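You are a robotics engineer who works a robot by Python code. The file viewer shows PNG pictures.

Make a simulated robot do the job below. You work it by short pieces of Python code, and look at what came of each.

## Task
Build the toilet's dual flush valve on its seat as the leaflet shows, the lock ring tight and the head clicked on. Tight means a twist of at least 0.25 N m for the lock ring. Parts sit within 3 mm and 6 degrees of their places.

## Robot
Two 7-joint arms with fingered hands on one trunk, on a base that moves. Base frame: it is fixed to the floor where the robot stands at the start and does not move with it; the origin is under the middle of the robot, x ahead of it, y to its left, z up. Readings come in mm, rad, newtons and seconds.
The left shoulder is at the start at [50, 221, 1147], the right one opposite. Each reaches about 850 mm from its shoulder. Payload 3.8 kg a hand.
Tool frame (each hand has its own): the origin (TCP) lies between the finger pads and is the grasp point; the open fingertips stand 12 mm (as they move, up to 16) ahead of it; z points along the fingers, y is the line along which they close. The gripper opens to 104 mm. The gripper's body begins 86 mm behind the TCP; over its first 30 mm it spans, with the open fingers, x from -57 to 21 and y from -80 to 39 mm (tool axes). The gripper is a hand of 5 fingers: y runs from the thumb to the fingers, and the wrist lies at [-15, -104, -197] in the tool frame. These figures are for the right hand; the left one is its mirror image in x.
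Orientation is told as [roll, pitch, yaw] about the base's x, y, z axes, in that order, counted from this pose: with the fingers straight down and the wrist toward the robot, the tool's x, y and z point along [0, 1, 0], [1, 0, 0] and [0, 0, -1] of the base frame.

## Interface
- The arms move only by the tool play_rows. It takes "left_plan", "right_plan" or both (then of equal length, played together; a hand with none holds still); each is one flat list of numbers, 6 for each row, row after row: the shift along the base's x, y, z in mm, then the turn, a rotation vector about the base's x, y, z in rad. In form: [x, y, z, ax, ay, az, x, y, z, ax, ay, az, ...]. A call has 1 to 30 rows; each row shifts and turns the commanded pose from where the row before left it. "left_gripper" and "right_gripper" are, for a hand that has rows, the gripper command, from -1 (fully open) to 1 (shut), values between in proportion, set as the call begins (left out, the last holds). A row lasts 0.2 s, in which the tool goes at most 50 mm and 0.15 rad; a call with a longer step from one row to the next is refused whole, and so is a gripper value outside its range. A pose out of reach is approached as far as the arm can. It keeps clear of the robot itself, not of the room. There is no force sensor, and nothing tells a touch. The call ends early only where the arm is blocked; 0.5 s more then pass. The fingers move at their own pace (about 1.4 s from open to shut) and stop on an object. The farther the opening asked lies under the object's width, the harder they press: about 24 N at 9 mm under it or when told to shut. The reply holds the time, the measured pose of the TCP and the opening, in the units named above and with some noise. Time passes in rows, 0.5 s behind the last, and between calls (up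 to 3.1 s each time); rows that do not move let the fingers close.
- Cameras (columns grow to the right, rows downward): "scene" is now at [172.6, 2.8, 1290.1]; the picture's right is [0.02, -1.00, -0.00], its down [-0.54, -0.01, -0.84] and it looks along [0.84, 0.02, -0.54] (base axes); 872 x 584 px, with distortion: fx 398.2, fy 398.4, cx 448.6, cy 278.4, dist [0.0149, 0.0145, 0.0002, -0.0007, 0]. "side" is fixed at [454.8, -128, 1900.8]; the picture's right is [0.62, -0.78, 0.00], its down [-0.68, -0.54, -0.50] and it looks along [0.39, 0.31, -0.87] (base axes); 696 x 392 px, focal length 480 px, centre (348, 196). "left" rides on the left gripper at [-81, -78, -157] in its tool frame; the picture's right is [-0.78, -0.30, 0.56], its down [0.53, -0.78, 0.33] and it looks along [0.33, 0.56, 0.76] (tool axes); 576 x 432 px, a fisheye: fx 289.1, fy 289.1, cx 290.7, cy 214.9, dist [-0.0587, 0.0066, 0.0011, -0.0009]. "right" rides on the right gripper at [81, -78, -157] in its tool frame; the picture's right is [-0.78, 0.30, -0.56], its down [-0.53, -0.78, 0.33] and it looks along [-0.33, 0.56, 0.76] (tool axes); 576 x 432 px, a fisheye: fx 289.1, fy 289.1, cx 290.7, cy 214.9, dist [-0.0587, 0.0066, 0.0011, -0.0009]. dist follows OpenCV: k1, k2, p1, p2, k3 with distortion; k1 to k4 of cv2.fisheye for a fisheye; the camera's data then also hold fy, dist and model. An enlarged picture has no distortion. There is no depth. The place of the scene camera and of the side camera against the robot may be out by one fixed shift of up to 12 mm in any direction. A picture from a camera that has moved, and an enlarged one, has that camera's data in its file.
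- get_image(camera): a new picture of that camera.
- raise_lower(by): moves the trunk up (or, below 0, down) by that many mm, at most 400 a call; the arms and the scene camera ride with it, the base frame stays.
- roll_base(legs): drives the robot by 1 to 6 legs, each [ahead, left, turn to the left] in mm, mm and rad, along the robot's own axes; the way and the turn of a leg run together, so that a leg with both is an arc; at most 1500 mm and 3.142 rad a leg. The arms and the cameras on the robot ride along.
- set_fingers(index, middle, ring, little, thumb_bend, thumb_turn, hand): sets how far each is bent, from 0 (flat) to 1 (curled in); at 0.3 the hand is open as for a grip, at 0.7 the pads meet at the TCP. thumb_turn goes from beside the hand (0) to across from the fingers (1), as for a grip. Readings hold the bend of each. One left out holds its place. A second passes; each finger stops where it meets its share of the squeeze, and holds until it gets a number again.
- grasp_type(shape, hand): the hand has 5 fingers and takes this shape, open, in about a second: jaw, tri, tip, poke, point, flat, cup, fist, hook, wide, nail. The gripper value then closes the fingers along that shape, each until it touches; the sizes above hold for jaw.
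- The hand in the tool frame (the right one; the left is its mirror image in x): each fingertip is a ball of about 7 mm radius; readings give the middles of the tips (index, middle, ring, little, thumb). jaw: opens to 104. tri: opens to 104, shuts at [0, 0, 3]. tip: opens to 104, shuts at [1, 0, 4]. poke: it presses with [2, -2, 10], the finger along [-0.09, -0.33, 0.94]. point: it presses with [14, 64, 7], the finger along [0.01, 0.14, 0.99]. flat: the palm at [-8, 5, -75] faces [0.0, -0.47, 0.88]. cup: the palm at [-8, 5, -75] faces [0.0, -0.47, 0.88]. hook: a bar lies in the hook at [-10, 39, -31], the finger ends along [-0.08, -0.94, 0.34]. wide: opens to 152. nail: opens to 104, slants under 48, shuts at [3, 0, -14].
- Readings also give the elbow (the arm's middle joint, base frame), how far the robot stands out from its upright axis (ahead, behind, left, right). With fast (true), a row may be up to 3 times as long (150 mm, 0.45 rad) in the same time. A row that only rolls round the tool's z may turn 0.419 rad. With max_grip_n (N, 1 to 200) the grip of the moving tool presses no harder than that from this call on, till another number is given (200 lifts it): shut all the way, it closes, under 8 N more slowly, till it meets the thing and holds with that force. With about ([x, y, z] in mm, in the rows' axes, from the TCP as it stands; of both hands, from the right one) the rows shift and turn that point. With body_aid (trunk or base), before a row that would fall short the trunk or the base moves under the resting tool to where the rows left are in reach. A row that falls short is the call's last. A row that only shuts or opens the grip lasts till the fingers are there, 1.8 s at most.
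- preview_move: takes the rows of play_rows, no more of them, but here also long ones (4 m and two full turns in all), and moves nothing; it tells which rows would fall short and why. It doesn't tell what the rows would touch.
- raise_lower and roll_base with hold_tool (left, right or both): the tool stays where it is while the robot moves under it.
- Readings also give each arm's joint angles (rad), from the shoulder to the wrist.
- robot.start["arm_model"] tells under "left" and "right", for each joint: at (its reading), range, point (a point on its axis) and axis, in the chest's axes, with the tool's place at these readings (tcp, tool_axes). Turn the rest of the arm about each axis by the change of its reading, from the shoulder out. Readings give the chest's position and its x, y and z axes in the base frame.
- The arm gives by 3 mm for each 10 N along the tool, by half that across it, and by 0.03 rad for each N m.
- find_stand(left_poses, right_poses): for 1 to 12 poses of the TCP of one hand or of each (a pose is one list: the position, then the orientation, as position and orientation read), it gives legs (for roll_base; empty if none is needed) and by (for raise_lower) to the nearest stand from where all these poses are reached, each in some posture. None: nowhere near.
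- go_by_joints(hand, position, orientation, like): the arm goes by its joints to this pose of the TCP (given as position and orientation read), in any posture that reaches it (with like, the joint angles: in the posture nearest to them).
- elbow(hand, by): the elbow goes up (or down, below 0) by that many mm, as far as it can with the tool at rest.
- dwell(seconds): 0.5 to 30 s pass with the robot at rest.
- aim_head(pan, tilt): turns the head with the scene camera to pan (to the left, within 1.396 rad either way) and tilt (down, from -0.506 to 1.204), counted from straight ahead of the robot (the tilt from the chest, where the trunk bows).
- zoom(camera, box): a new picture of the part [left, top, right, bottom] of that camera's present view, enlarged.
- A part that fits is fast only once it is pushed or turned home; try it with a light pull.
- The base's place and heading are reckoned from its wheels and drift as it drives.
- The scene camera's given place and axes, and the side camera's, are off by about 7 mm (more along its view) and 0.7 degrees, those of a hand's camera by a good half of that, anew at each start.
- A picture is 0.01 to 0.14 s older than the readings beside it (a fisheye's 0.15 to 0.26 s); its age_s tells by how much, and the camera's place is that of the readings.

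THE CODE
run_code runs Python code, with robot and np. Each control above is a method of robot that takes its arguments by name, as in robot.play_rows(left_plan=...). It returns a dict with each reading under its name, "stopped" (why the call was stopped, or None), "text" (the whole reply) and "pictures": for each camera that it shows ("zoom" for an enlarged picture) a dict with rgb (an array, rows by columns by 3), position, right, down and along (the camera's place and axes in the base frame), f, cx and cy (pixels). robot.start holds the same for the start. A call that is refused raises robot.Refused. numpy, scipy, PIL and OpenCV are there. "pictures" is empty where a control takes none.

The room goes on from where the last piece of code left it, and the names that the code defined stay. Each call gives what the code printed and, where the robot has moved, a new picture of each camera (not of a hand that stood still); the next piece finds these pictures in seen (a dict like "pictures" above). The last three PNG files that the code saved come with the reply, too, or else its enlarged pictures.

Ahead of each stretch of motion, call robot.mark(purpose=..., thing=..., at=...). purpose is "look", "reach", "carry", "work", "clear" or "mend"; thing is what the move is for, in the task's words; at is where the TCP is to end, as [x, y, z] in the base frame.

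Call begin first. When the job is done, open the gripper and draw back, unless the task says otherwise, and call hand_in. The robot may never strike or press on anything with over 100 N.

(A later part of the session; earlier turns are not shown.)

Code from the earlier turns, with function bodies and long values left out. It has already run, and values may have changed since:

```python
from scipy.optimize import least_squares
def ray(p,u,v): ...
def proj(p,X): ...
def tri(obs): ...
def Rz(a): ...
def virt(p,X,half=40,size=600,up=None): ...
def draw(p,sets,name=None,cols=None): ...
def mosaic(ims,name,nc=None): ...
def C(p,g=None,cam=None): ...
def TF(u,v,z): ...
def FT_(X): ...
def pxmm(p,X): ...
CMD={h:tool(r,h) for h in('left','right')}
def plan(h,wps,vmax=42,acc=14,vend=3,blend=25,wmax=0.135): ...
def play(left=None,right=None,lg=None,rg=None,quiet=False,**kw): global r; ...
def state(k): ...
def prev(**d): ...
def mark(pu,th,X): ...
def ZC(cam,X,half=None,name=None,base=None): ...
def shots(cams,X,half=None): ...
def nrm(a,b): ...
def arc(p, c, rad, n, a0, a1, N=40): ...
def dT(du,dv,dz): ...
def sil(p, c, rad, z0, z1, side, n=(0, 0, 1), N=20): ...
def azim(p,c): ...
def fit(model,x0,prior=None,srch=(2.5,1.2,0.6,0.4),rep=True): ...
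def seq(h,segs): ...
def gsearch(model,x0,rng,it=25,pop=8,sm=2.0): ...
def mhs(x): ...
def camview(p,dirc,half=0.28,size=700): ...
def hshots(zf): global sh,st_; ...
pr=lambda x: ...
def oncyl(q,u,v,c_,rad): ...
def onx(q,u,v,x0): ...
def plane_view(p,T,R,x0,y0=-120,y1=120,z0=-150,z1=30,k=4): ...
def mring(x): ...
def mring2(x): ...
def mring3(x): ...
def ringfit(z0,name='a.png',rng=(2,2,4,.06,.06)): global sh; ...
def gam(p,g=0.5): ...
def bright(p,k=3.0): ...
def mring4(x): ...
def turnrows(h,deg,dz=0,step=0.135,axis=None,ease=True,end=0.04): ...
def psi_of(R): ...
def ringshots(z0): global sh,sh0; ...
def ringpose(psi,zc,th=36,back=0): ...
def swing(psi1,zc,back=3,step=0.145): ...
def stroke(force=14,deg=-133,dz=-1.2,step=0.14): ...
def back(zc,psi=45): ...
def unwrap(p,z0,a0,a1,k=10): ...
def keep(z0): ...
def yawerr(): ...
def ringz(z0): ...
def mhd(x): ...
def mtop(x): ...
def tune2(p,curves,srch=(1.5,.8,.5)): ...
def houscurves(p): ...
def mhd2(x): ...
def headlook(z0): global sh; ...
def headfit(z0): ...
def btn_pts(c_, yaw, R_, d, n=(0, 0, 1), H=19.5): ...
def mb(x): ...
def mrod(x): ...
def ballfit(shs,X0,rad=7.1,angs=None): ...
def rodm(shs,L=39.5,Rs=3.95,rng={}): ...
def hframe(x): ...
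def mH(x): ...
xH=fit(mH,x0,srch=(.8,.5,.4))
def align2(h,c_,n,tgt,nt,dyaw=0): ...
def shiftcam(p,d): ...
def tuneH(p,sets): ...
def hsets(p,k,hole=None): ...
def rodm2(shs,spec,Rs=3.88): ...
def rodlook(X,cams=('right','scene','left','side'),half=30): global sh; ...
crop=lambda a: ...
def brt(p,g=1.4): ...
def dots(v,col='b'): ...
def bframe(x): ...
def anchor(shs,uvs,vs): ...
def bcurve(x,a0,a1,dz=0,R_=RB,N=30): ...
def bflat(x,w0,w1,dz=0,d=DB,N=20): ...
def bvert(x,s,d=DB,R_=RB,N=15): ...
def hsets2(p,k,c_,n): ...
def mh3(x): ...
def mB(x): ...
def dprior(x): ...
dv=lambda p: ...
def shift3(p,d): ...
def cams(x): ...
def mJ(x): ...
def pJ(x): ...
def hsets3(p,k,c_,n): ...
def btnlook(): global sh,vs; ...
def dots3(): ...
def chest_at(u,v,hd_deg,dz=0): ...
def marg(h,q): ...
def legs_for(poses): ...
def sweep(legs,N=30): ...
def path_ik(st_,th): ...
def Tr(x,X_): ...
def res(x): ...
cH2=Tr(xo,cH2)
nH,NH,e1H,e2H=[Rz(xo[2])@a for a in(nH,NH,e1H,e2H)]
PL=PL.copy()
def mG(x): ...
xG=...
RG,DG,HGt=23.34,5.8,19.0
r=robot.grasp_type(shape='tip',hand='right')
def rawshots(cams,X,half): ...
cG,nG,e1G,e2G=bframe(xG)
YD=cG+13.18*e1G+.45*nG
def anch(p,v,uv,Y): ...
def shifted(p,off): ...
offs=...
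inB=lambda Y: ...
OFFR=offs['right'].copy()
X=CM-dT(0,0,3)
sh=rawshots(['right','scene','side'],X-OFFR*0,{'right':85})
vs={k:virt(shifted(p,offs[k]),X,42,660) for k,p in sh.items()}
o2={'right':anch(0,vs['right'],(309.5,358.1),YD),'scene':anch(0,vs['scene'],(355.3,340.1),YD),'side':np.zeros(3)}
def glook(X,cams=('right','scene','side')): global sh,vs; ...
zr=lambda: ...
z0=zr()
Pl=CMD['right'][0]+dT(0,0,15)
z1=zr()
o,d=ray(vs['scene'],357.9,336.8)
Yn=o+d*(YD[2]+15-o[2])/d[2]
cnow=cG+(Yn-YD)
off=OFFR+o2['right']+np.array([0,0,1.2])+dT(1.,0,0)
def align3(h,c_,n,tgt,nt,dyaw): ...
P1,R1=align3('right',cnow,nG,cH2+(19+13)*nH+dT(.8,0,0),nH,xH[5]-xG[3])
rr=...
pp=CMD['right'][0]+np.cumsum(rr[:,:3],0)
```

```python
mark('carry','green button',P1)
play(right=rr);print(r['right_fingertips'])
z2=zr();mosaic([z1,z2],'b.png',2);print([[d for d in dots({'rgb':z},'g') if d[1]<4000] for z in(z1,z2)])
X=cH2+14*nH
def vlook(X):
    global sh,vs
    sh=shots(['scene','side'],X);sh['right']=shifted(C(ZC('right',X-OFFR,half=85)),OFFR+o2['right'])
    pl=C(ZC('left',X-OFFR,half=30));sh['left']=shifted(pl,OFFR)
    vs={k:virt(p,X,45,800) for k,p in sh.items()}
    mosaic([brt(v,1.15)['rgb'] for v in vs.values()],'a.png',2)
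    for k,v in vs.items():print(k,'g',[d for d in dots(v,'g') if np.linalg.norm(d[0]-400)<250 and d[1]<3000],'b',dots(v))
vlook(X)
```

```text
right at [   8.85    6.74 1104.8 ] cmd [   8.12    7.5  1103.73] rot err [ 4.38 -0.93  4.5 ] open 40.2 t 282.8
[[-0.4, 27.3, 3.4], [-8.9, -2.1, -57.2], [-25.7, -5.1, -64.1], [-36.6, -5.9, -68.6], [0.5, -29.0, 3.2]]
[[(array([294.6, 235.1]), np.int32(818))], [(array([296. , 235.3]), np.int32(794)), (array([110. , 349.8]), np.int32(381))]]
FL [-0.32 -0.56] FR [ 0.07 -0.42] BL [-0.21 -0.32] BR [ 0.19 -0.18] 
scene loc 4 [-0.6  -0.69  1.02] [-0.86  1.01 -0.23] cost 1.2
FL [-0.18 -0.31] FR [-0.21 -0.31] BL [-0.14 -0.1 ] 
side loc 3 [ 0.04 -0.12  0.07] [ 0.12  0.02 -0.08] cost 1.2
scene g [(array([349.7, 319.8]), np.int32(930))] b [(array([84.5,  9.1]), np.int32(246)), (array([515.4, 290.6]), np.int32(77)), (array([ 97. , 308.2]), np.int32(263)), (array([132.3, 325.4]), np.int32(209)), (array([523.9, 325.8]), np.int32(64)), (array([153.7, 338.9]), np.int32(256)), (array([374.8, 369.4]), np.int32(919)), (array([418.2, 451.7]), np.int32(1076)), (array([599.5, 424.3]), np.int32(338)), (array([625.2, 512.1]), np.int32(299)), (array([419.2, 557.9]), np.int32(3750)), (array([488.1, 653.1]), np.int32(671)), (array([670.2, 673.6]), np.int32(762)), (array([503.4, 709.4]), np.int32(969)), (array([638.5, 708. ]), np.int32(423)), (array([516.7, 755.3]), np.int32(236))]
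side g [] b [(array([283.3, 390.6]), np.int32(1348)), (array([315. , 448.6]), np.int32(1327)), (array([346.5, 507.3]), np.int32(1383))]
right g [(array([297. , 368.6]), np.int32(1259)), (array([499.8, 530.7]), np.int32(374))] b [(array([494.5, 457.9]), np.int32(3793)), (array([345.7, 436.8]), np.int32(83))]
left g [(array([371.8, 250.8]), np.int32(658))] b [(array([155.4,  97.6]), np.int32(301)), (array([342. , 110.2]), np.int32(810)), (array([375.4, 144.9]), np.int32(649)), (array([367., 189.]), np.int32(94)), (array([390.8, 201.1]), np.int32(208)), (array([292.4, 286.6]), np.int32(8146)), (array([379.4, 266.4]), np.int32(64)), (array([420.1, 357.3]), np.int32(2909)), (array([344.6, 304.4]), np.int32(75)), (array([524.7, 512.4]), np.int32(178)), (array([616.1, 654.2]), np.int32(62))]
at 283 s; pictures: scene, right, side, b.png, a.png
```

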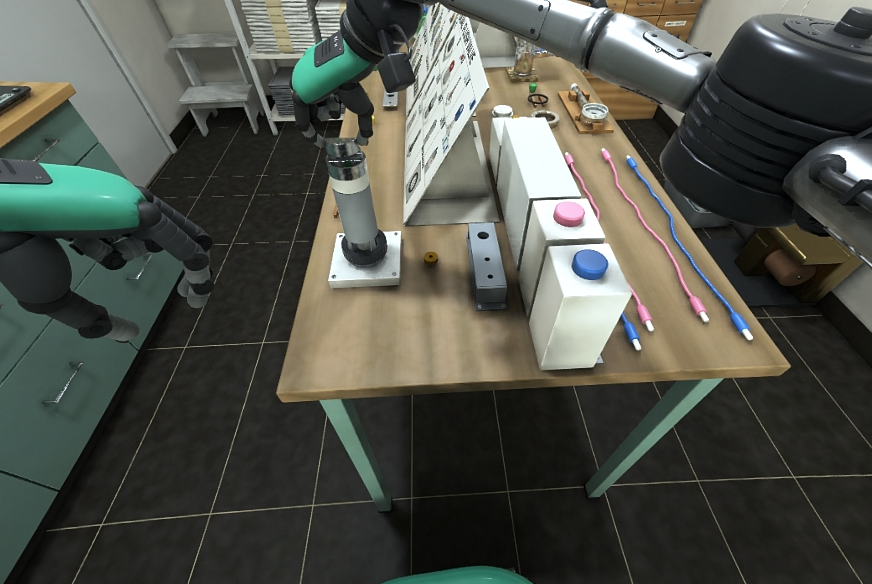

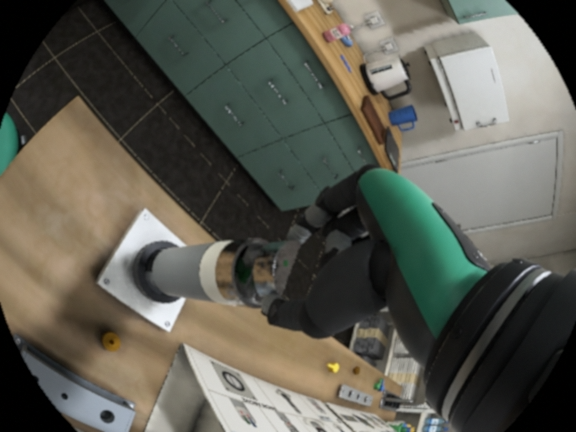

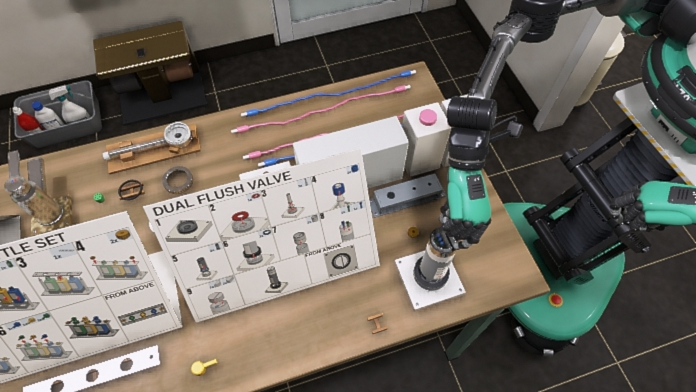

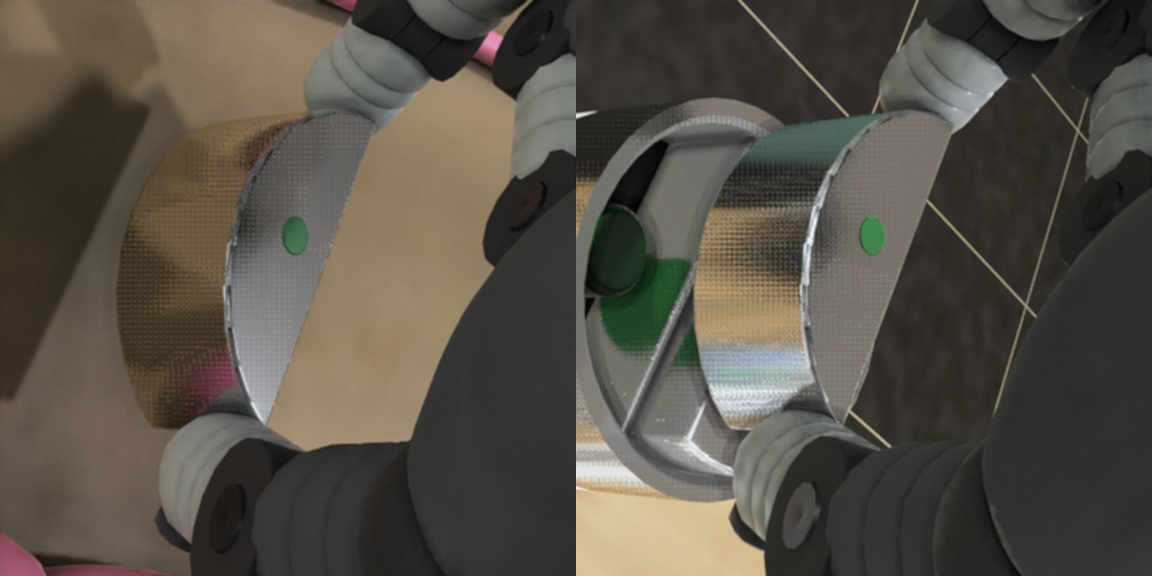

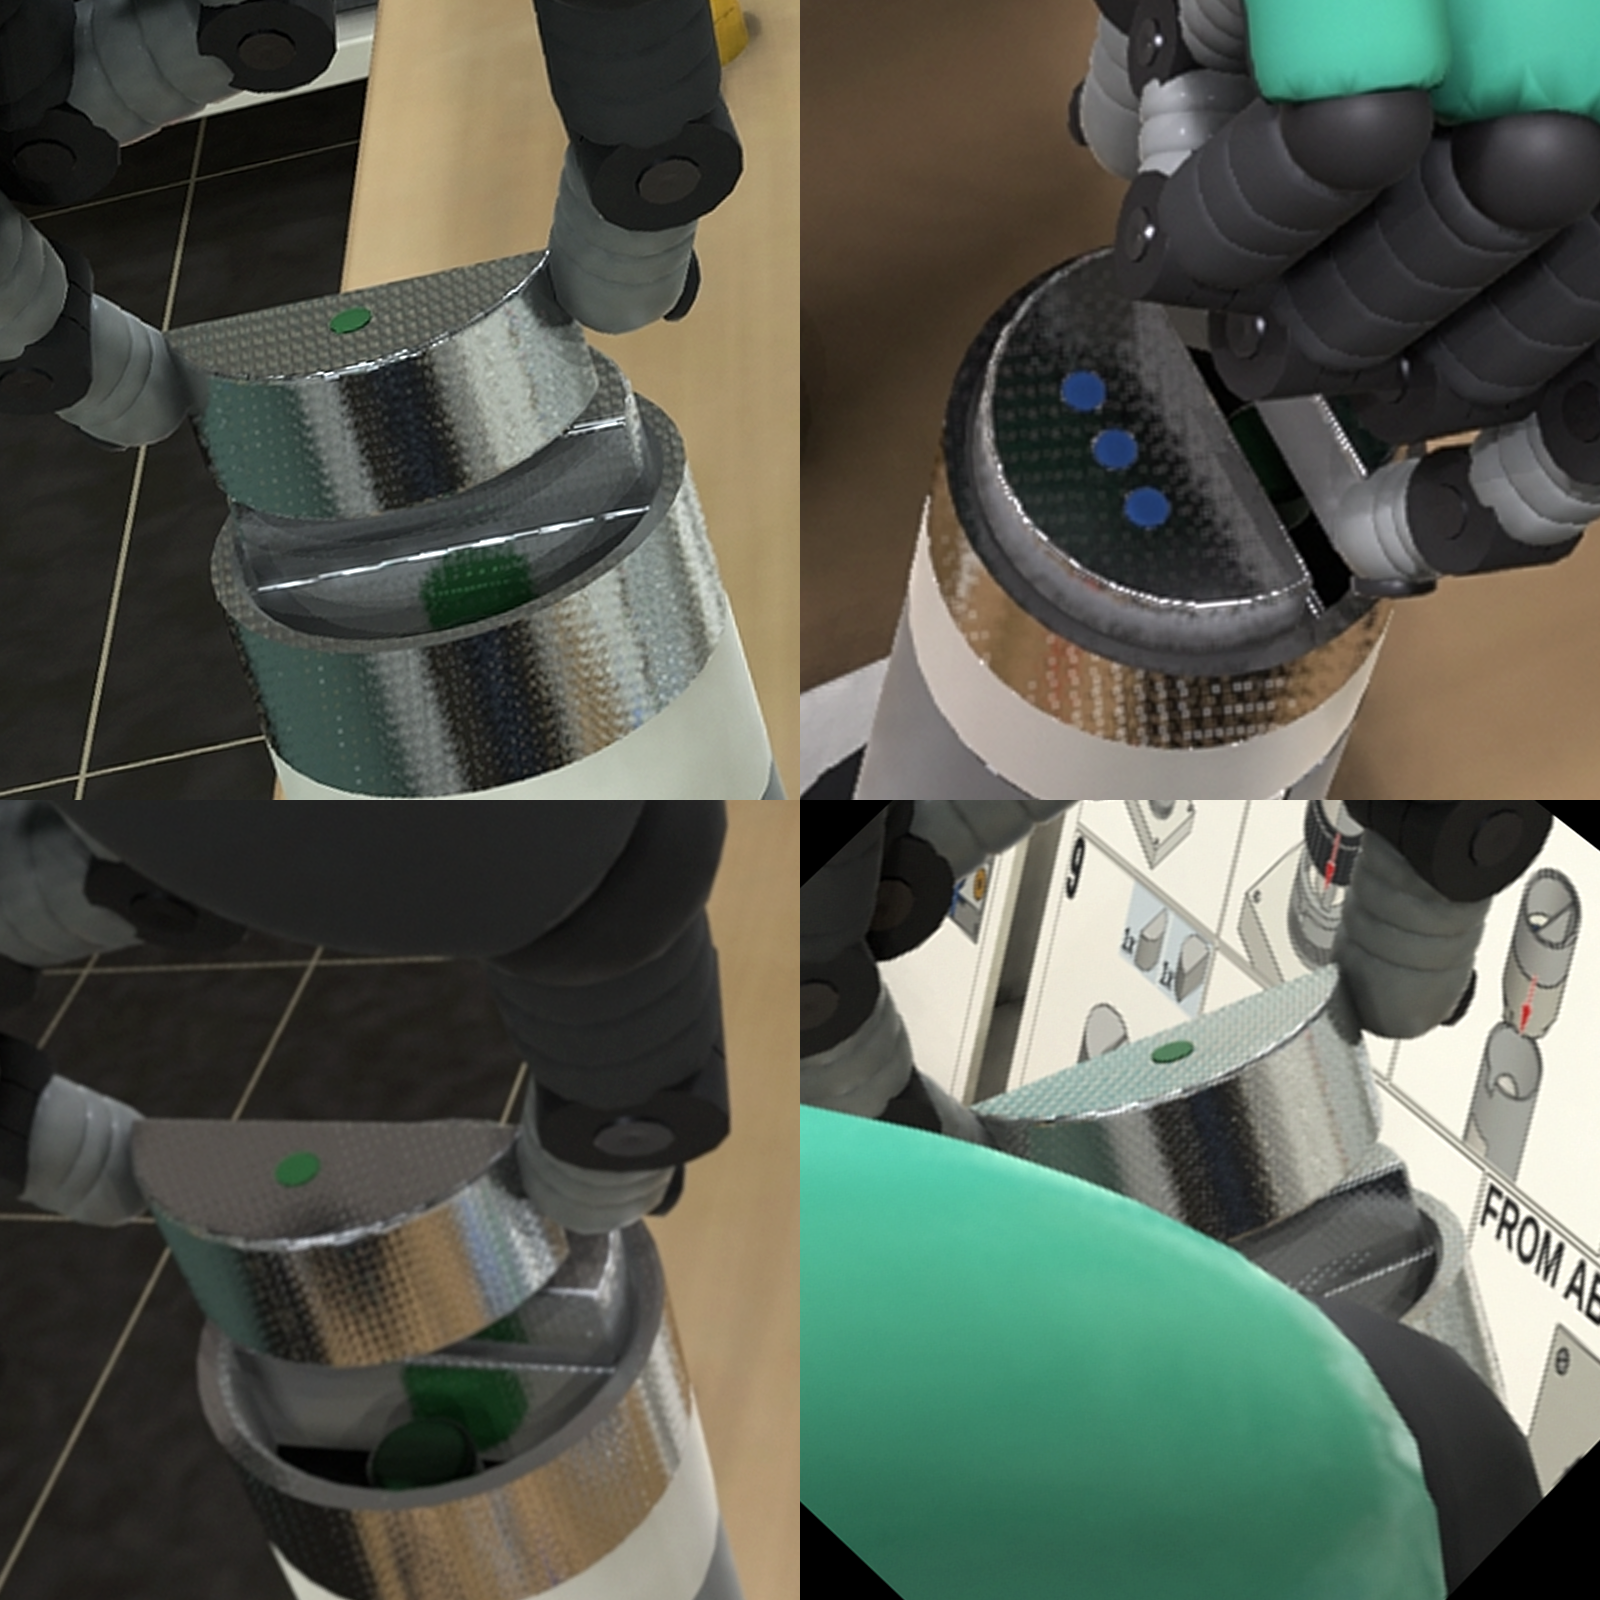

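```python
def hs4(p,k,c_,n):
    a_=azim(p,c_);S_=[arc(p,c_-20*n,27.92,n,a_-70,a_+70,60)]
    if k=='side':S_+=[arc(p,c_,27.92,n,a_-150,a_-95,25),arc(p,c_,27.92,n,a_-40,a_+30,25)]+[sil(p,c_,27.92,-30,-21,s,n,12) for s in(1,-1)]
    else:S_+=[sil(p,c_,27.92,-26,-3,s,n,20) for s in(1,-1)]+[arc(p,c_,27.92,n,a_-70,a_+70,50)]
    return S_
def mh4(x):
    c_,n,_,_=hframe(np.r_[x[:5],xH[5]]);return [(sh[k],s) for k in('scene','side') for s in hs4(sh[k],k,c_,n)]
x0=gsearch(mh4,np.r_[FT_(cH2),xH[3:5]],[1.2,1.2,1.2,.015,.015],it=20);xh=fit(mh4,x0,srch=(.6,.4));print('head',xh,xh[3:5]*1000)
cH3,nH3,e1H,e2H=hframe(np.r_[xh,xH[5]]);cH2=cH3
st={}
for k in('scene','side','right'):
    p=sh[k];sets=hs4(p,k,cH3,nH3);m=lambda d:[(shift3(p,np.r_[d,0]),s) for s in sets]
    d=gsearch(m,[0,0],[3,3] if k=='right' else [.6,.6],it=15);d=fit(m,d,srch=(.5,.4));print(k,d);st[k]=shift3(p,np.r_[d,0])
guv={k:proj(sh[k],ray(vs[k],*uv)[0]+200*ray(vs[k],*uv)[1])[0] for k,uv in dict(scene=(349.7,319.8),right=(297,368.6)).items()}
Y,e=tri([(st[k],*uv) for k,uv in guv.items()]);print('dot',FT_(Y),e)
def mG2(x):
    s=st;return [(s['scene'],bflat(x,-20,20,.2,DG)),(s['scene'],bcurve(x,-50,65,HGt-.3,RG-.2)),(s['scene'],bcurve(x,-70,-50,HGt-.3,RG-.2)),(s['right'],bflat(x,-20,20,.2,DG)),(s['right'],bcurve(x,-30,70,HGt-.3,RG-.2)),
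       (s['side'],bflat(x,-19,-3,HGt-.3,DG)),(s['side'],bflat(x,-19,-6,.3,DG))]
def gprior(x):
    c_,n,e1,e2=bframe(x);P3=c_+13.18*e1+.45*n
    return np.concatenate([(proj(st[k],P3)[0]-uv)/pxmm(st[k],P3)/.12 for k,uv in guv.items()])
y=FT_(Y);x0=gsearch(mG2,[y[0]-13.2,y[1]-.3,y[2]-.6,xH[5],xH[3],xH[4]],[1.5,.8,1.2,.05,.06,.04],it=30);xg=fit(mG2,x0,prior=gprior,srch=(.6,.4,.3));print(xg,np.degrees(xg[3]),xg[4:6]*1000)
c_,n_,_,_=bframe(xg);cb=c_-HGt*n_;print('bottom centre in head frame',[(cb-cH3)@a for a in(e1H,e2H,nH3)])
dv=cH3+4.7*e1H-2*nH3+np.outer(np.linspace(-23,23,24),e2H)
mosaic([draw(brt(virt(p,X,42,660),1.2),[np.vstack([s for q,s in mG2(xg) if q is p]),np.vstack(hs4(p,k,cH3,nH3)),dv]) for k,p in st.items()],'a.png',3)
```

```text
gs 4.4 [  -0.09    0.42 1072.78   -0.01    0.03]
fit med [(0.05, 45), (0.08, 13), (0.12, 9), (0.05, 39), (0.18, 26), (0.21, 5), (0.11, 11), (0.09, 10), (0.03, 8)]
head [  -0.04    0.45 1072.95   -0.01    0.03] [-10.8   29.02]
gs 4.36 [-0.1 -0.1]
fit med [(0.03, 50), (0.06, 17), (0.03, 10), (0.05, 34)]
scene [-0.11  0.02]
gs 4.56 [-0.07 -0.34]
fit med [(0.13, 35), (0.17, 8), (0.14, 12), (0.11, 11), (0.07, 9)]
side [-0.14 -0.31]
gs 4.18 [ 2.51 -1.94]
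fit med [(0.03, 49), (0.15, 11), (0.05, 11), (0.06, 31)]
right [ 2.54 -1.91]
dot [   8.91   -1.38 1105.18] [0.9, 0.9]
gs 4.04 [  -5.79   -1.46 1103.52   -0.03    0.02    0.02]
fit med [(0.02, 14), (0.1, 14), (0.09, 23), (None, 0), (0.14, 2), (0.05, 4), (0.16, 2)]
[  -4.48   -0.9  1103.85   -0.04   -0.05   -0.  ] -2.446605437092494 [-49.3   -3.35]
bottom centre in head frame [np.float64(-3.4051889538326074), np.float64(-1.5580608767357054), np.float64(11.924102129595328)]
at 283 s; pictures: a.png
```

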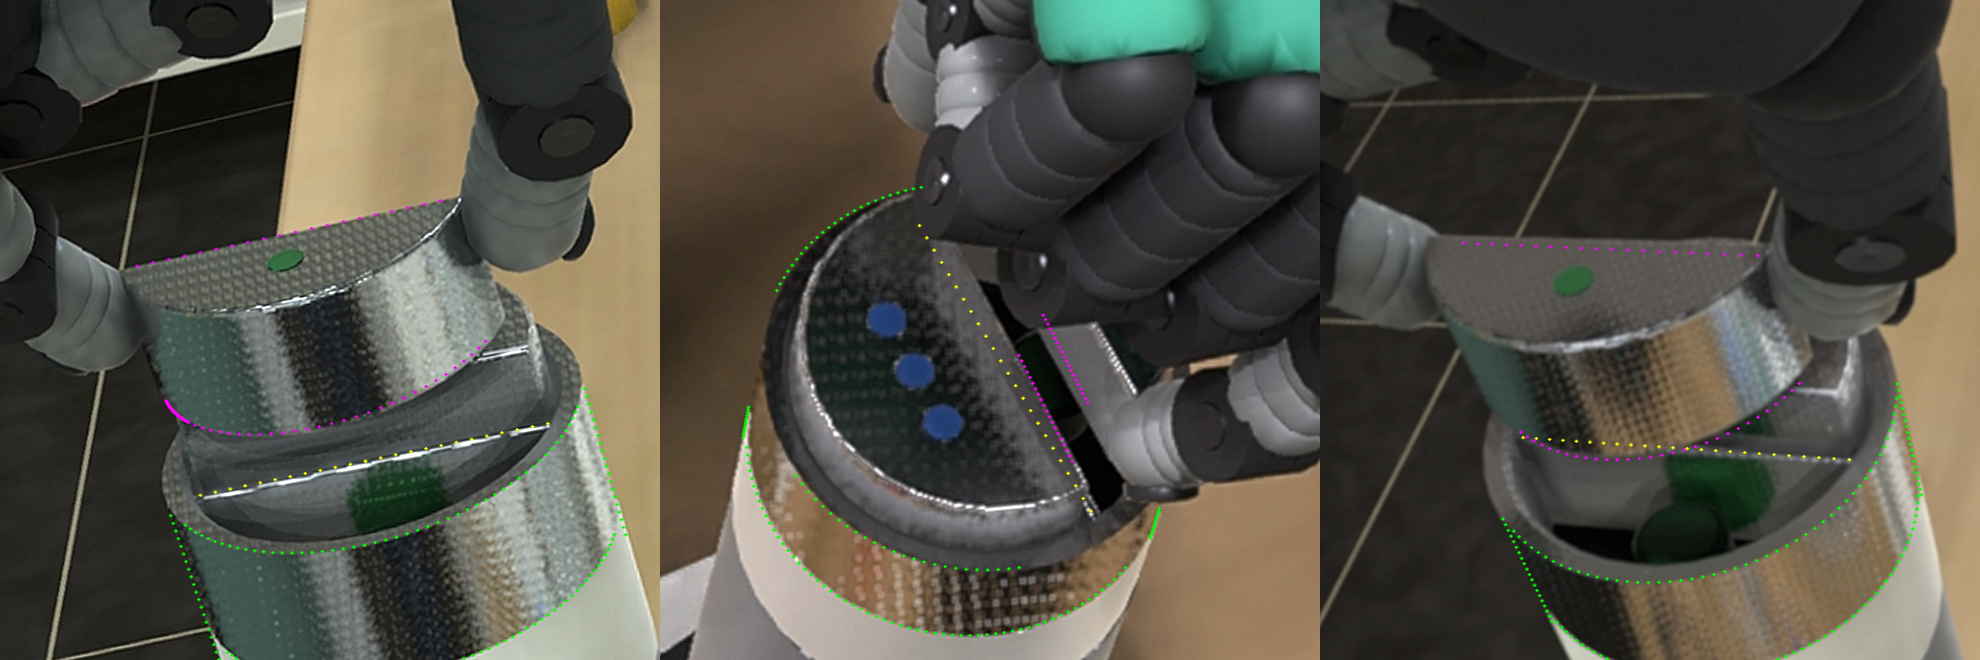

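```python
vS=virt(st['side'],X,42,660)
def lined(p,A,B,uv):
    o,d=ray(p,*uv);t=B-A;n=np.cross(d,t);return (A-o)@n/np.linalg.norm(n)
def gprior2(x):
    c_,n,e1,e2=bframe(x);P3=c_+13.18*e1+.45*n;F=c_+DG*e1
    o=[(proj(st['scene'],P3)[0]-guv['scene'])/pxmm(st['scene'],P3)/.12,(proj(shift3(st['right'],[x[6],x[7],0]),P3)[0]-guv['right'])/pxmm(st['right'],P3)/.12,x[6:8]/.7]
    o+=[[lined(vS,F-.3*n,F-.3*n+e2,uv)/.15 for uv in[(440,328),(476,390)]]]
    return np.concatenate(o)
def mG3(x):
    s=dict(st);s['right']=shift3(st['right'],[x[6],x[7],0])
    return [(s['scene'],bflat(x,-20,20,.2,DG)),(s['scene'],bcurve(x,-50,65,HGt-.3,RG-.2)),(s['scene'],bcurve(x,-60,60,.5,RG)),(s['right'],bflat(x,-20,20,.2,DG)),(s['right'],bcurve(x,-30,70,HGt-.3,RG-.2)),
       (s['side'],bflat(x,-19,-3,HGt-.3,DG))]
x0=least_squares(lambda x:np.r_[gprior2(x),(x[3]-xH[5])/.01,(x[4]-xH[3])/.01,(x[5]-xH[4])/.01],np.r_[0,0,1105,xH[5],xH[3],xH[4],0,0]).x;print(x0)
xg=fit(mG3,x0,prior=gprior2,srch=(1.2,.8,.5,.4));print(xg,np.degrees(xg[3]),xg[4:6]*1000)
c_,n_,_,_=bframe(xg);cb=c_-HGt*n_;print('bottom centre in head frame',[round((cb-cH3)@a,2) for a in(e1H,e2H,nH3)])
m_=mG3(xg)
mosaic([draw(brt(virt([q for q,s in m_ if q['cam']==k][0],X,42,660),1.2),[np.vstack([s for q,s in m_ if q['cam']==k]),np.vstack(hs4(p,k,cH3,nH3)),dv,bflat(xg,-22,22,.3,DG)]) for k,p in st.items()],'a.png',3)
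```

```text
[  -0.18   -0.1  1106.15    0.02   -0.01    0.02   -0.65    2.23]
fit med [(0.03, 19), (0.06, 21), (0.11, 20), (0.2, 6), (0.09, 19), (0.11, 1)]
[   0.24    0.42 1106.69   -0.01    0.01    0.01   -0.84    2.25] -0.5811086974467502 [ 6.31 12.36]
bottom centre in head frame [np.float64(0.3), np.float64(-0.7), np.float64(14.73)]
at 283 s; pictures: a.png
```

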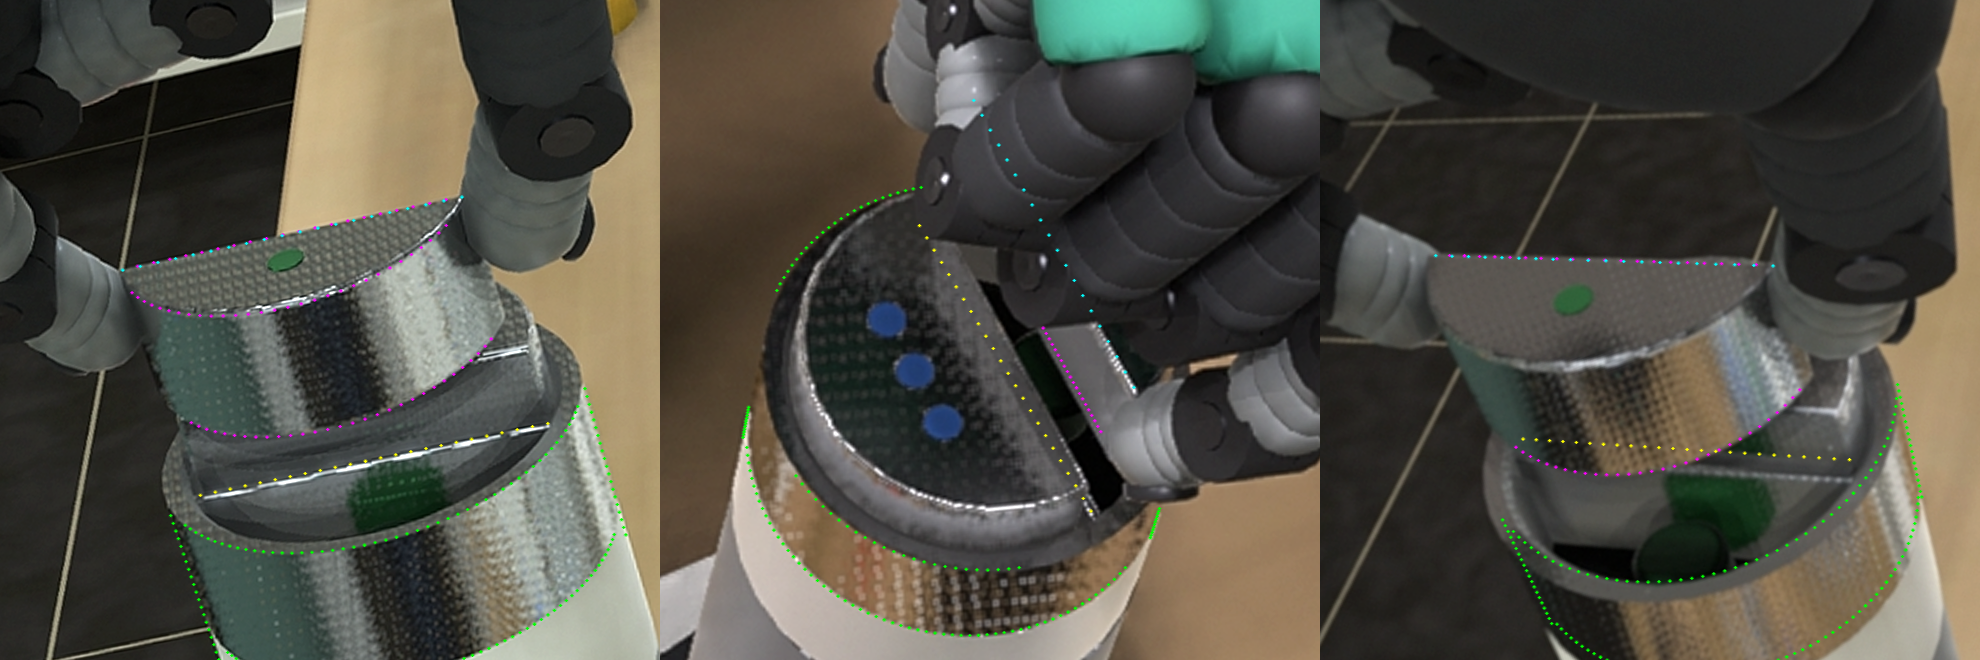

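```python
off=OFFR+o2['right']+np.array([0,0,1.2])
nt=nrm(-.012,.022)
Pa,Ra=align3('right',cb,n_,cH3+11*nH3+.3*e1H,nt,np.radians(1.4));Pb=Pa-8.8*nH3
mark('carry','green button',Pb)
rr=seq('right',[([(Pa,Ra),(Pb,None)],dict(vmax=3,acc=2,vend=1.5,blend=1,wmax=.03))]);print(len(rr))
play(right=np.r_[rr,np.zeros((1,6))])
X=cH3+8*nH3
vlook(X)
```

```text
6
right at [   7.9     9.57 1092.5 ] cmd [   7.9     8.19 1091.32] rot err [3.62 5.48 1.01] open 40.2 t 284.3
FR [ 0.08 -0.29] BL [-0.21 -0.2 ] BR [ 0.2  -0.05] 
scene loc 3 [-0.34 -0.49  0.88] [-0.63  0.49  0.12] cost 1.0
FL [-0.18 -0.31] FR [-0.21 -0.31] BL [-0.14 -0.1 ] 
side loc 3 [ 0.04 -0.12  0.07] [ 0.12  0.02 -0.08] cost 1.1
scene g [(array([371.9, 355.1]), np.int32(1074)), (array([516.5, 377.9]), np.int32(593)), (array([523.9, 412. ]), np.int32(96)), (array([252.7, 425.7]), np.int32(345)), (array([260.5, 442.1]), np.int32(94)), (array([544.6, 439.4]), np.int32(106)), (array([533.7, 456.9]), np.int32(210)), (array([265.4, 467. ]), np.int32(105)), (array([293.7, 477. ]), np.int32(69)), (array([264.4, 478. ]), np.int32(66)), (array([266.8, 493.3]), np.int32(82)), (array([281.1, 508.7]), np.int32(221)), (array([295. , 511.5]), np.int32(70)), (array([581.3, 526.1]), np.int32(75)), (array([581.7, 542.6]), np.int32(200)), (array([572.3, 556. ]), np.int32(64)), (array([585.1, 556.7]), np.int32(89)), (array([266.4, 609. ]), np.int32(81)), (array([281.6, 614.1]), np.int32(232))] b [(array([130.3,  46. ]), np.int32(2032)), (array([203.1,  63.3]), np.int32(97)), (array([219.3,  60.7]), np.int32(73)), (array([161.7,  86.4]), np.int32(170)), (array([543.4, 323.7]), np.int32(636)), (array([148.7, 366.8]), np.int32(1990)), (array([549.9, 359.5]), np.int32(370)), (array([422. , 391.9]), np.int32(158)), (array([571.5, 419.2]), np.int32(661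)), (array([410.9, 452.5]), np.int32(3675)), (array([617.7, 457.3]), np.int32(131)), (array([237.1, 517. ]), np.int32(790)), (array([619.6, 521.4]), np.int32(524)), (array([282.1, 535.5]), np.int32(158)), (array([606.7, 538.3]), np.int32(77)), (array([311.9, 543.6]), np.int32(120)), (array([639.8, 603.4]), np.int32(2229)), (array([611.1, 552.2]), np.int32(78)), (array([475.5, 648.8]), np.int32(3072)), (array([613.7, 655.4]), np.int32(674)), (array([740.6, 792.5]), np.int32(132))]
side g [] b [(array([292.7, 372.5]), np.int32(1362)), (array([324.3, 431. ]), np.int32(1359)), (array([356.1, 490.2]), np.int32(1369))]
right g [(array([333.6, 379.3]), np.int32(1289)), (array([491.3, 566.5]), np.int32(1653)), (array([440.6, 573.6]), np.int32(74))] b [(array([372.5, 322.3]), np.int32(841)), (array([434.9, 326.6]), np.int32(841)), (array([499.3, 330.9]), np.int32(847)), (array([499.7, 429.1]), np.int32(284))]
left g [(array([392.9, 299.2]), np.int32(665))] b [(array([316. ,  64.8]), np.int32(614)), (array([350.6,  93. ]), np.int32(620)), (array([343.8, 139.2]), np.int32(72)), (array([366.1, 151. ]), np.int32(207)), (array([319.2, 329.3]), np.int32(2998)), (array([247.5, 303.6]), np.int32(254)), (array([430.6, 378.2]), np.int32(1510)), (array([504.8, 465.8]), np.int32(210))]
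at 284 s; pictures: scene, right, side, a.png
```

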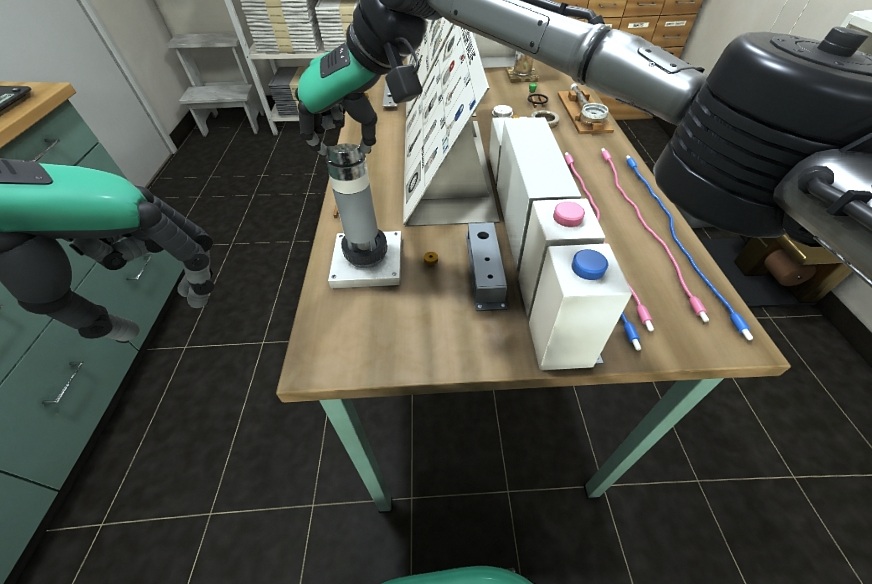

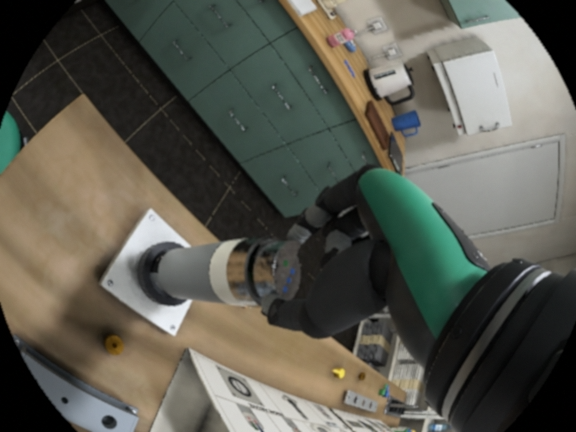

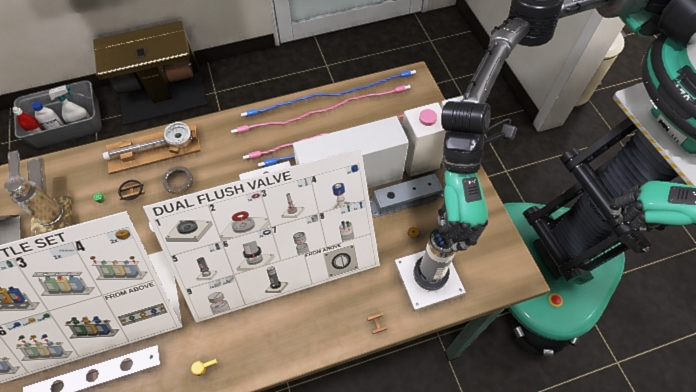

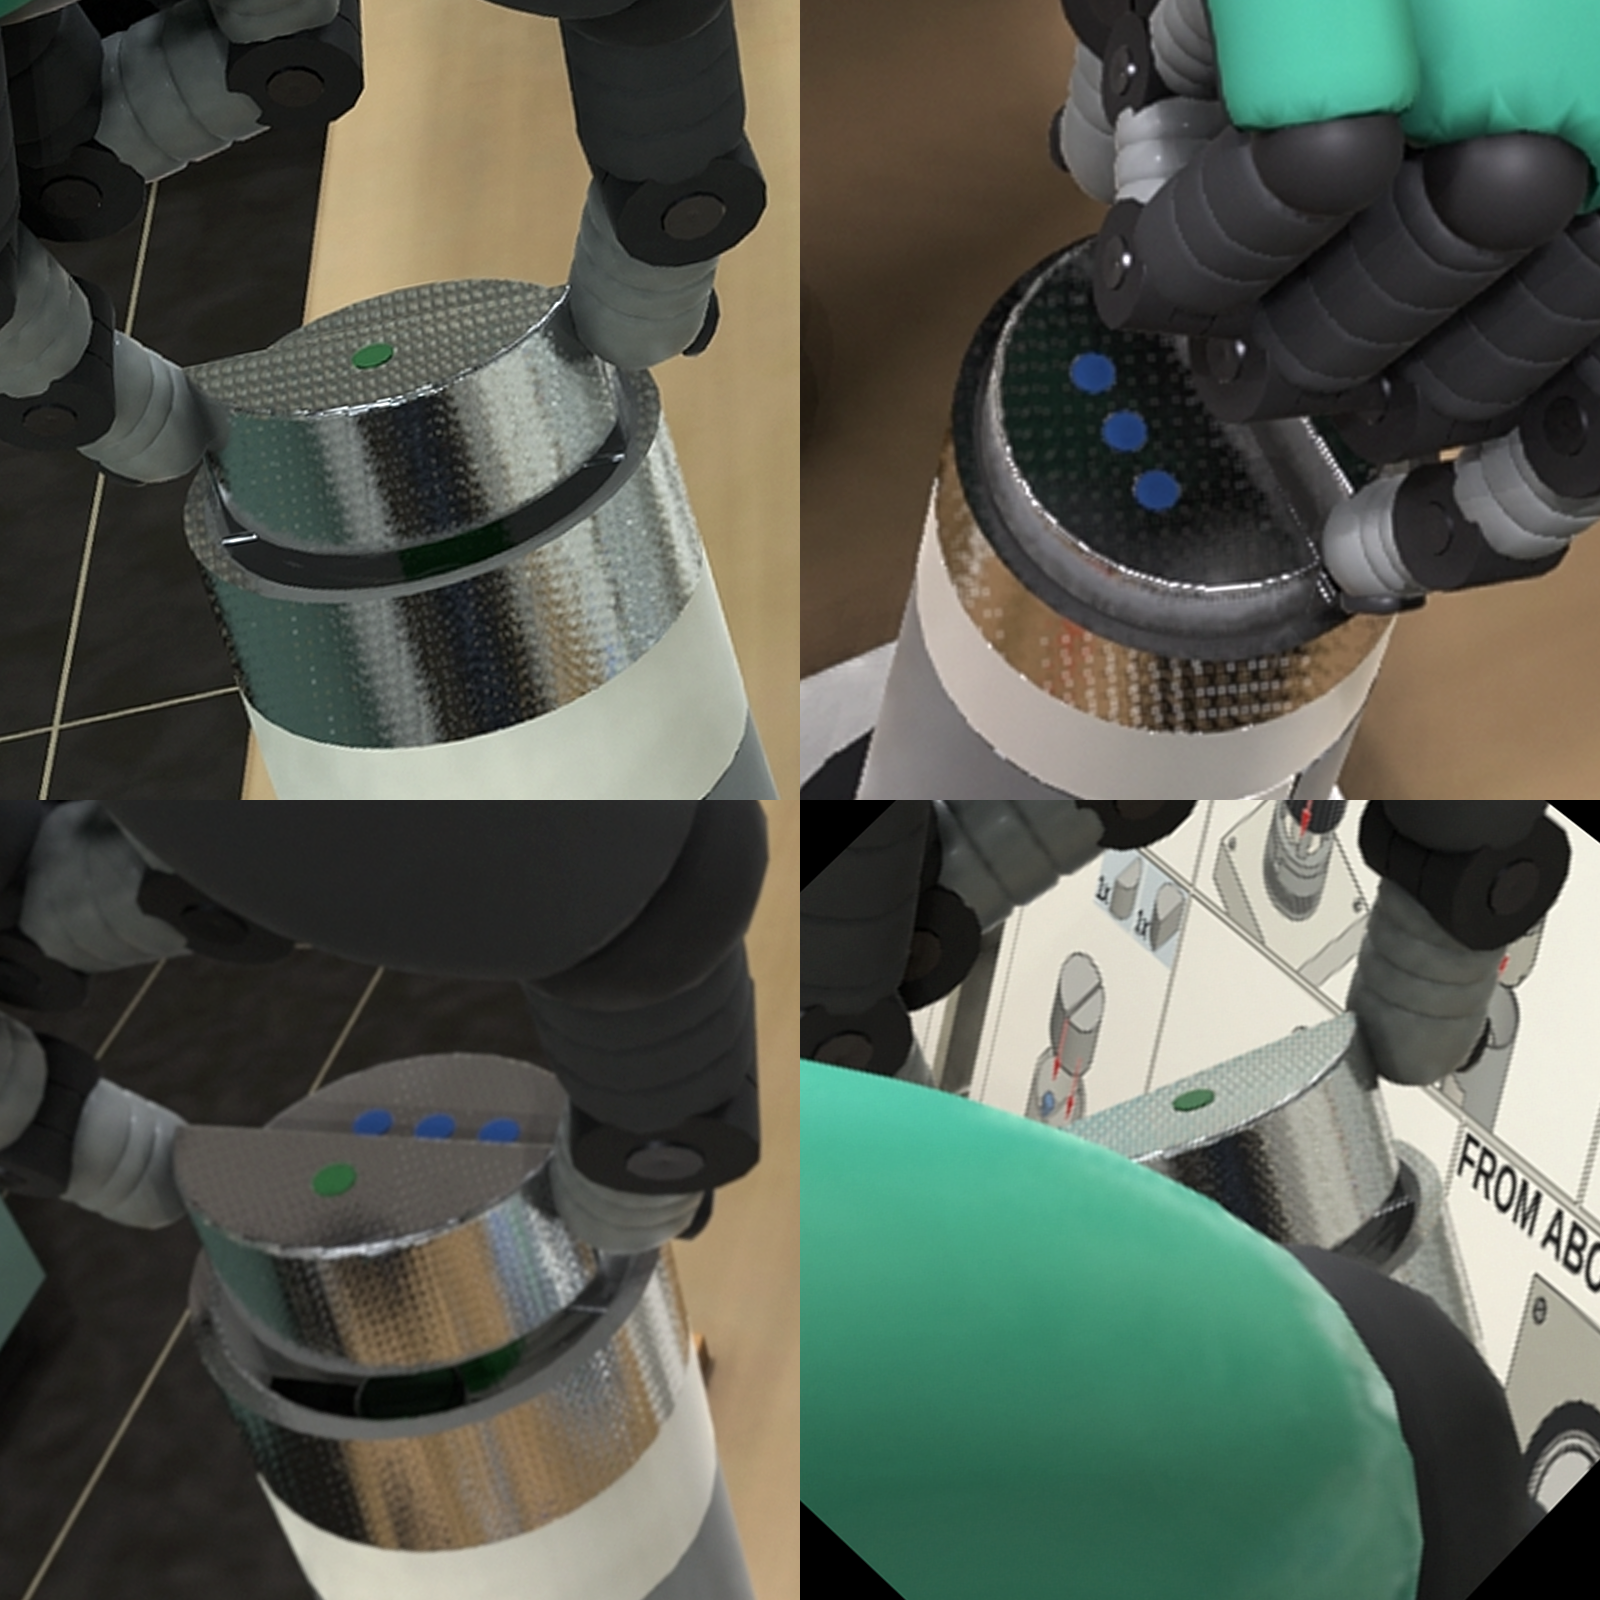

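```python
def hs5(p,k,c_,n):
    a_=azim(p,c_);S_=[arc(p,c_-20*n,27.92,n,a_-70,a_+70,60)]
    if k=='side':S_+=[arc(p,c_,27.92,n,a_-150,a_-95,25),arc(p,c_,27.92,n,a_-40,a_+30,25)]+[sil(p,c_,27.92,-30,-21,s,n,12) for s in(1,-1)]
    else:S_+=[sil(p,c_,27.92,-26,-3,s,n,20) for s in(1,-1)]+[arc(p,c_,27.92,n,a_-70,a_+60,50)]
    return S_
st={}
for k in('scene','side','right'):
    p=sh[k];sets=hs5(p,k,cH3,nH3);m=lambda d:[(shift3(p,np.r_[d,0]),s) for s in sets]
    d=gsearch(m,[0,0],[3.5,3.5] if k=='right' else [.8,.8],it=15);d=fit(m,d,srch=(.5,.4));print(k,d);st[k]=shift3(p,np.r_[d,0])
guv={k:proj(sh[k],ray(vs[k],*uv)[0]+200*ray(vs[k],*uv)[1])[0] for k,uv in dict(scene=(371.9,355.1),right=(333.6,379.3)).items()}
sideuv=[proj(sh['side'],ray(vs['side'],*uv)[0]+200*ray(vs['side'],*uv)[1])[0] for uv in[(508,425),(548,488)]]
def gprior2(x):
    c_,n,e1,e2=bframe(x);P3=c_+13.18*e1+.45*n;F=c_+DG*e1
    o=[(proj(st['scene'],P3)[0]-guv['scene'])/pxmm(st['scene'],P3)/.12,(proj(shift3(st['right'],[x[6],x[7],0]),P3)[0]-guv['right'])/pxmm(st['right'],P3)/.12,x[6:8]/.5]
    o+=[[lined(st['side'],F-.3*n,F-.3*n+e2,uv)/.15 for uv in sideuv]]
    return np.concatenate(o)
def mG3(x):
    s=dict(st);s['right']=shift3(st['right'],[x[6],x[7],0])
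    return [(s['scene'],bflat(x,-21,-10,.2,DG)),(s['scene'],bcurve(x,-65,65,HGt-.3,RG-.2)),(s['scene'],bcurve(x,-60,60,.5,RG)),(s['right'],bflat(x,-20,20,.2,DG)),(s['right'],bcurve(x,-30,70,HGt-.3,RG-.2)),(s['right'],bcurve(x,-30,60,.5,RG))]
x0=least_squares(lambda x:np.r_[gprior2(x),(x[3]-.015)/.01,(x[4]+.012)/.01,(x[5]-.022)/.01],np.r_[0,0,1094,xH[5],xH[3],xH[4],0,0]).x;print(x0)
xg=fit(mG3,x0,prior=gprior2,srch=(.8,.5,.4));print(xg,np.degrees(xg[3]),xg[4:6]*1000)
c_,n_,_,_=bframe(xg);cb=c_-HGt*n_;print('bottom centre in head frame',[round((cb-cH3)@a,2) for a in(e1H,e2H,nH3)])
m_=mG3(xg);dv=cH3+4.7*e1H-2.3*nH3+np.outer(np.linspace(-23,23,24),e2H)
mosaic([draw(brt(virt(([q for q,s in m_ if q['cam']==k]+[p])[0],X,36,660),1.3),[np.vstack([s for q,s in m_ if q['cam']==k]+[bflat(xg,-22,22,.3,DG)]),np.vstack(hs5(p,k,cH3,nH3)),dv]) for k,p in st.items()],'a.png',3)
```

```text
gs 4.39 [-0.34 -0.07]
fit med [(0.03, 55), (0.07, 13), (0.08, 16), (0.09, 34)]
scene [-0.28 -0.01]
gs 4.6 [-0.17 -0.33]
fit med [(0.05, 46), (0.08, 16), (0.06, 19), (0.33, 4), (0.44, 6)]
side [-0.52 -0.25]
gs 4.13 [-0.68 -0.21]
fit med [(0.03, 52), (0.07, 12), (0.05, 8), (0.06, 18)]
right [-0.63 -0.07]
[  -1.09    1.55 1093.77    0.02   -0.01    0.02    0.21    1.25]
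fit med [(0.05, 16), (0.05, 29), (0.04, 17), (0.32, 4), (0.05, 18), (0.11, 18)]
[  -1.21    1.49 1093.76    0.02   -0.01    0.03    0.29    1.14] 1.3921984165293637 [-14.96  30.33]
bottom centre in head frame [np.float64(-0.86), np.float64(0.43), np.float64(1.85)]
at 284 s; pictures: a.png
```

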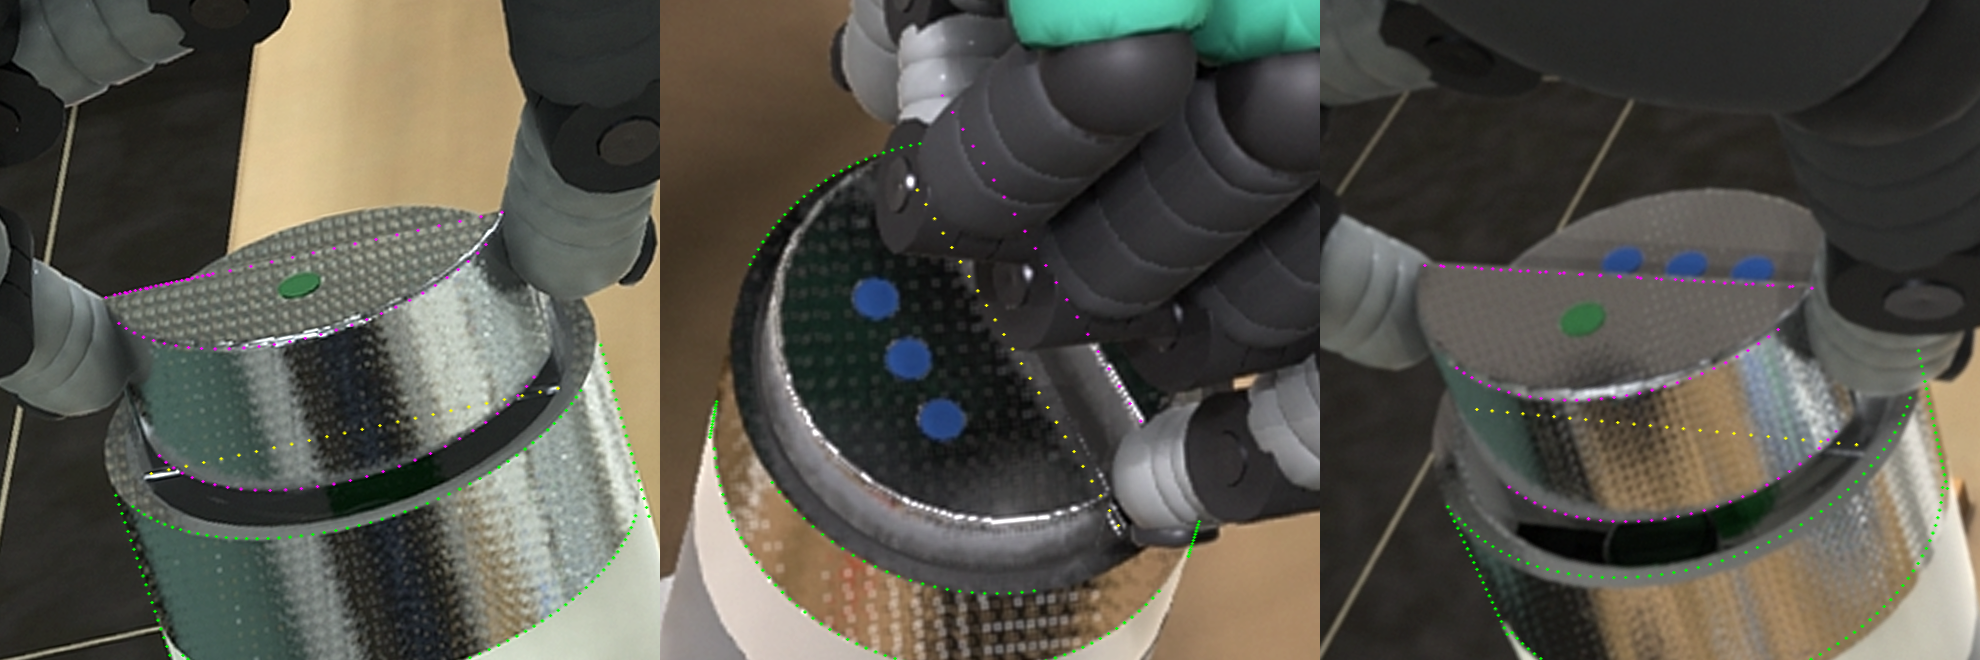

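```python
r=robot.dwell(seconds=0.5);state('right')
import io,contextlib
with contextlib.redirect_stdout(io.StringIO()): vlook(X)
def gdot(v,near): return min([d for d in dots(v,'g') if 600<d[1]<1600],key=lambda d:np.linalg.norm(d[0]-near))[0]
gg={'scene':gdot(vs['scene'],(372,355)),'right':gdot(vs['right'],(334,379))};print(gg,[d for d in dots(vs['right']) if d[1]>700],dots(vs['side']))
st={}
for k in('scene','side','right'):
    p=sh[k];sets=hs5(p,k,cH3,nH3);m=lambda d:[(shift3(p,np.r_[d,0]),s) for s in sets]
    d=gsearch(m,[0,0],[3.5,3.5] if k=='right' else [.8,.8],it=15);d=fit(m,d,srch=(.5,.4));print(k,d);st[k]=shift3(p,np.r_[d,0])
guv={k:proj(sh[k],ray(vs[k],*uv)[0]+200*ray(vs[k],*uv)[1])[0] for k,uv in gg.items()}
print(tri([(st[k],*uv) for k,uv in guv.items()])[1])
mosaic([draw(brt(virt(p,X,36,660),1.3),[bflat(xg,-22,22,.3,DG),np.vstack(hs5(p,k,cH3,nH3)),dv]) for k,p in st.items()],'a.png',3)
for k in st:
    d=FT_(st[k]['position'])-FT_(cH3);print(k,d,np.degrees(np.arctan2(d[1],d[0])),np.degrees(np.arctan2(d[2],np.hypot(*d[:2]))))
```

```text
right at [   8.06    9.32 1092.6 ] cmd [   7.9     8.19 1091.32] rot err [3.62 5.48 1.01] open 40.2 t 284.8
{'scene': array([370.3, 358.3]), 'right': array([331.2, 379.1])} [(array([365.6, 311.7]), np.int32(871)), (array([428.2, 316.2]), np.int32(921)), (array([492.5, 320.9]), np.int32(979))] [(array([292.6, 372.6]), np.int32(1367)), (array([324.3, 431. ]), np.int32(1370)), (array([356.2, 490.2]), np.int32(1363))]
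gs 4.38 [-0.26 -0.02]
fit med [(0.04, 54), (0.11, 13), (0.09, 15), (0.09, 34)]
scene [-0.15 -0.03]
gs 4.62 [-0.14 -0.35]
fit med [(0.05, 43), (0.08, 14), (0.07, 20), (0.17, 4), (0.42, 4)]
side [-0.52 -0.25]
gs 4.06 [-0.56  1.13]
fit med [(0.07, 31), (0.08, 13), (0.16, 9), (0.11, 23)]
right [-0.52  1.1 ]
[0.3, 0.3]
scene [516.5  117.24 307.47] 12.788535203664276 30.136454779736567
side [-283.82 -302.12  823.06] -133.21089076096627 63.26830144783982
right [132.92  92.87 146.8 ] 34.94167500208581 42.15568150764662
at 285 s; pictures: scene, side, a.png
```

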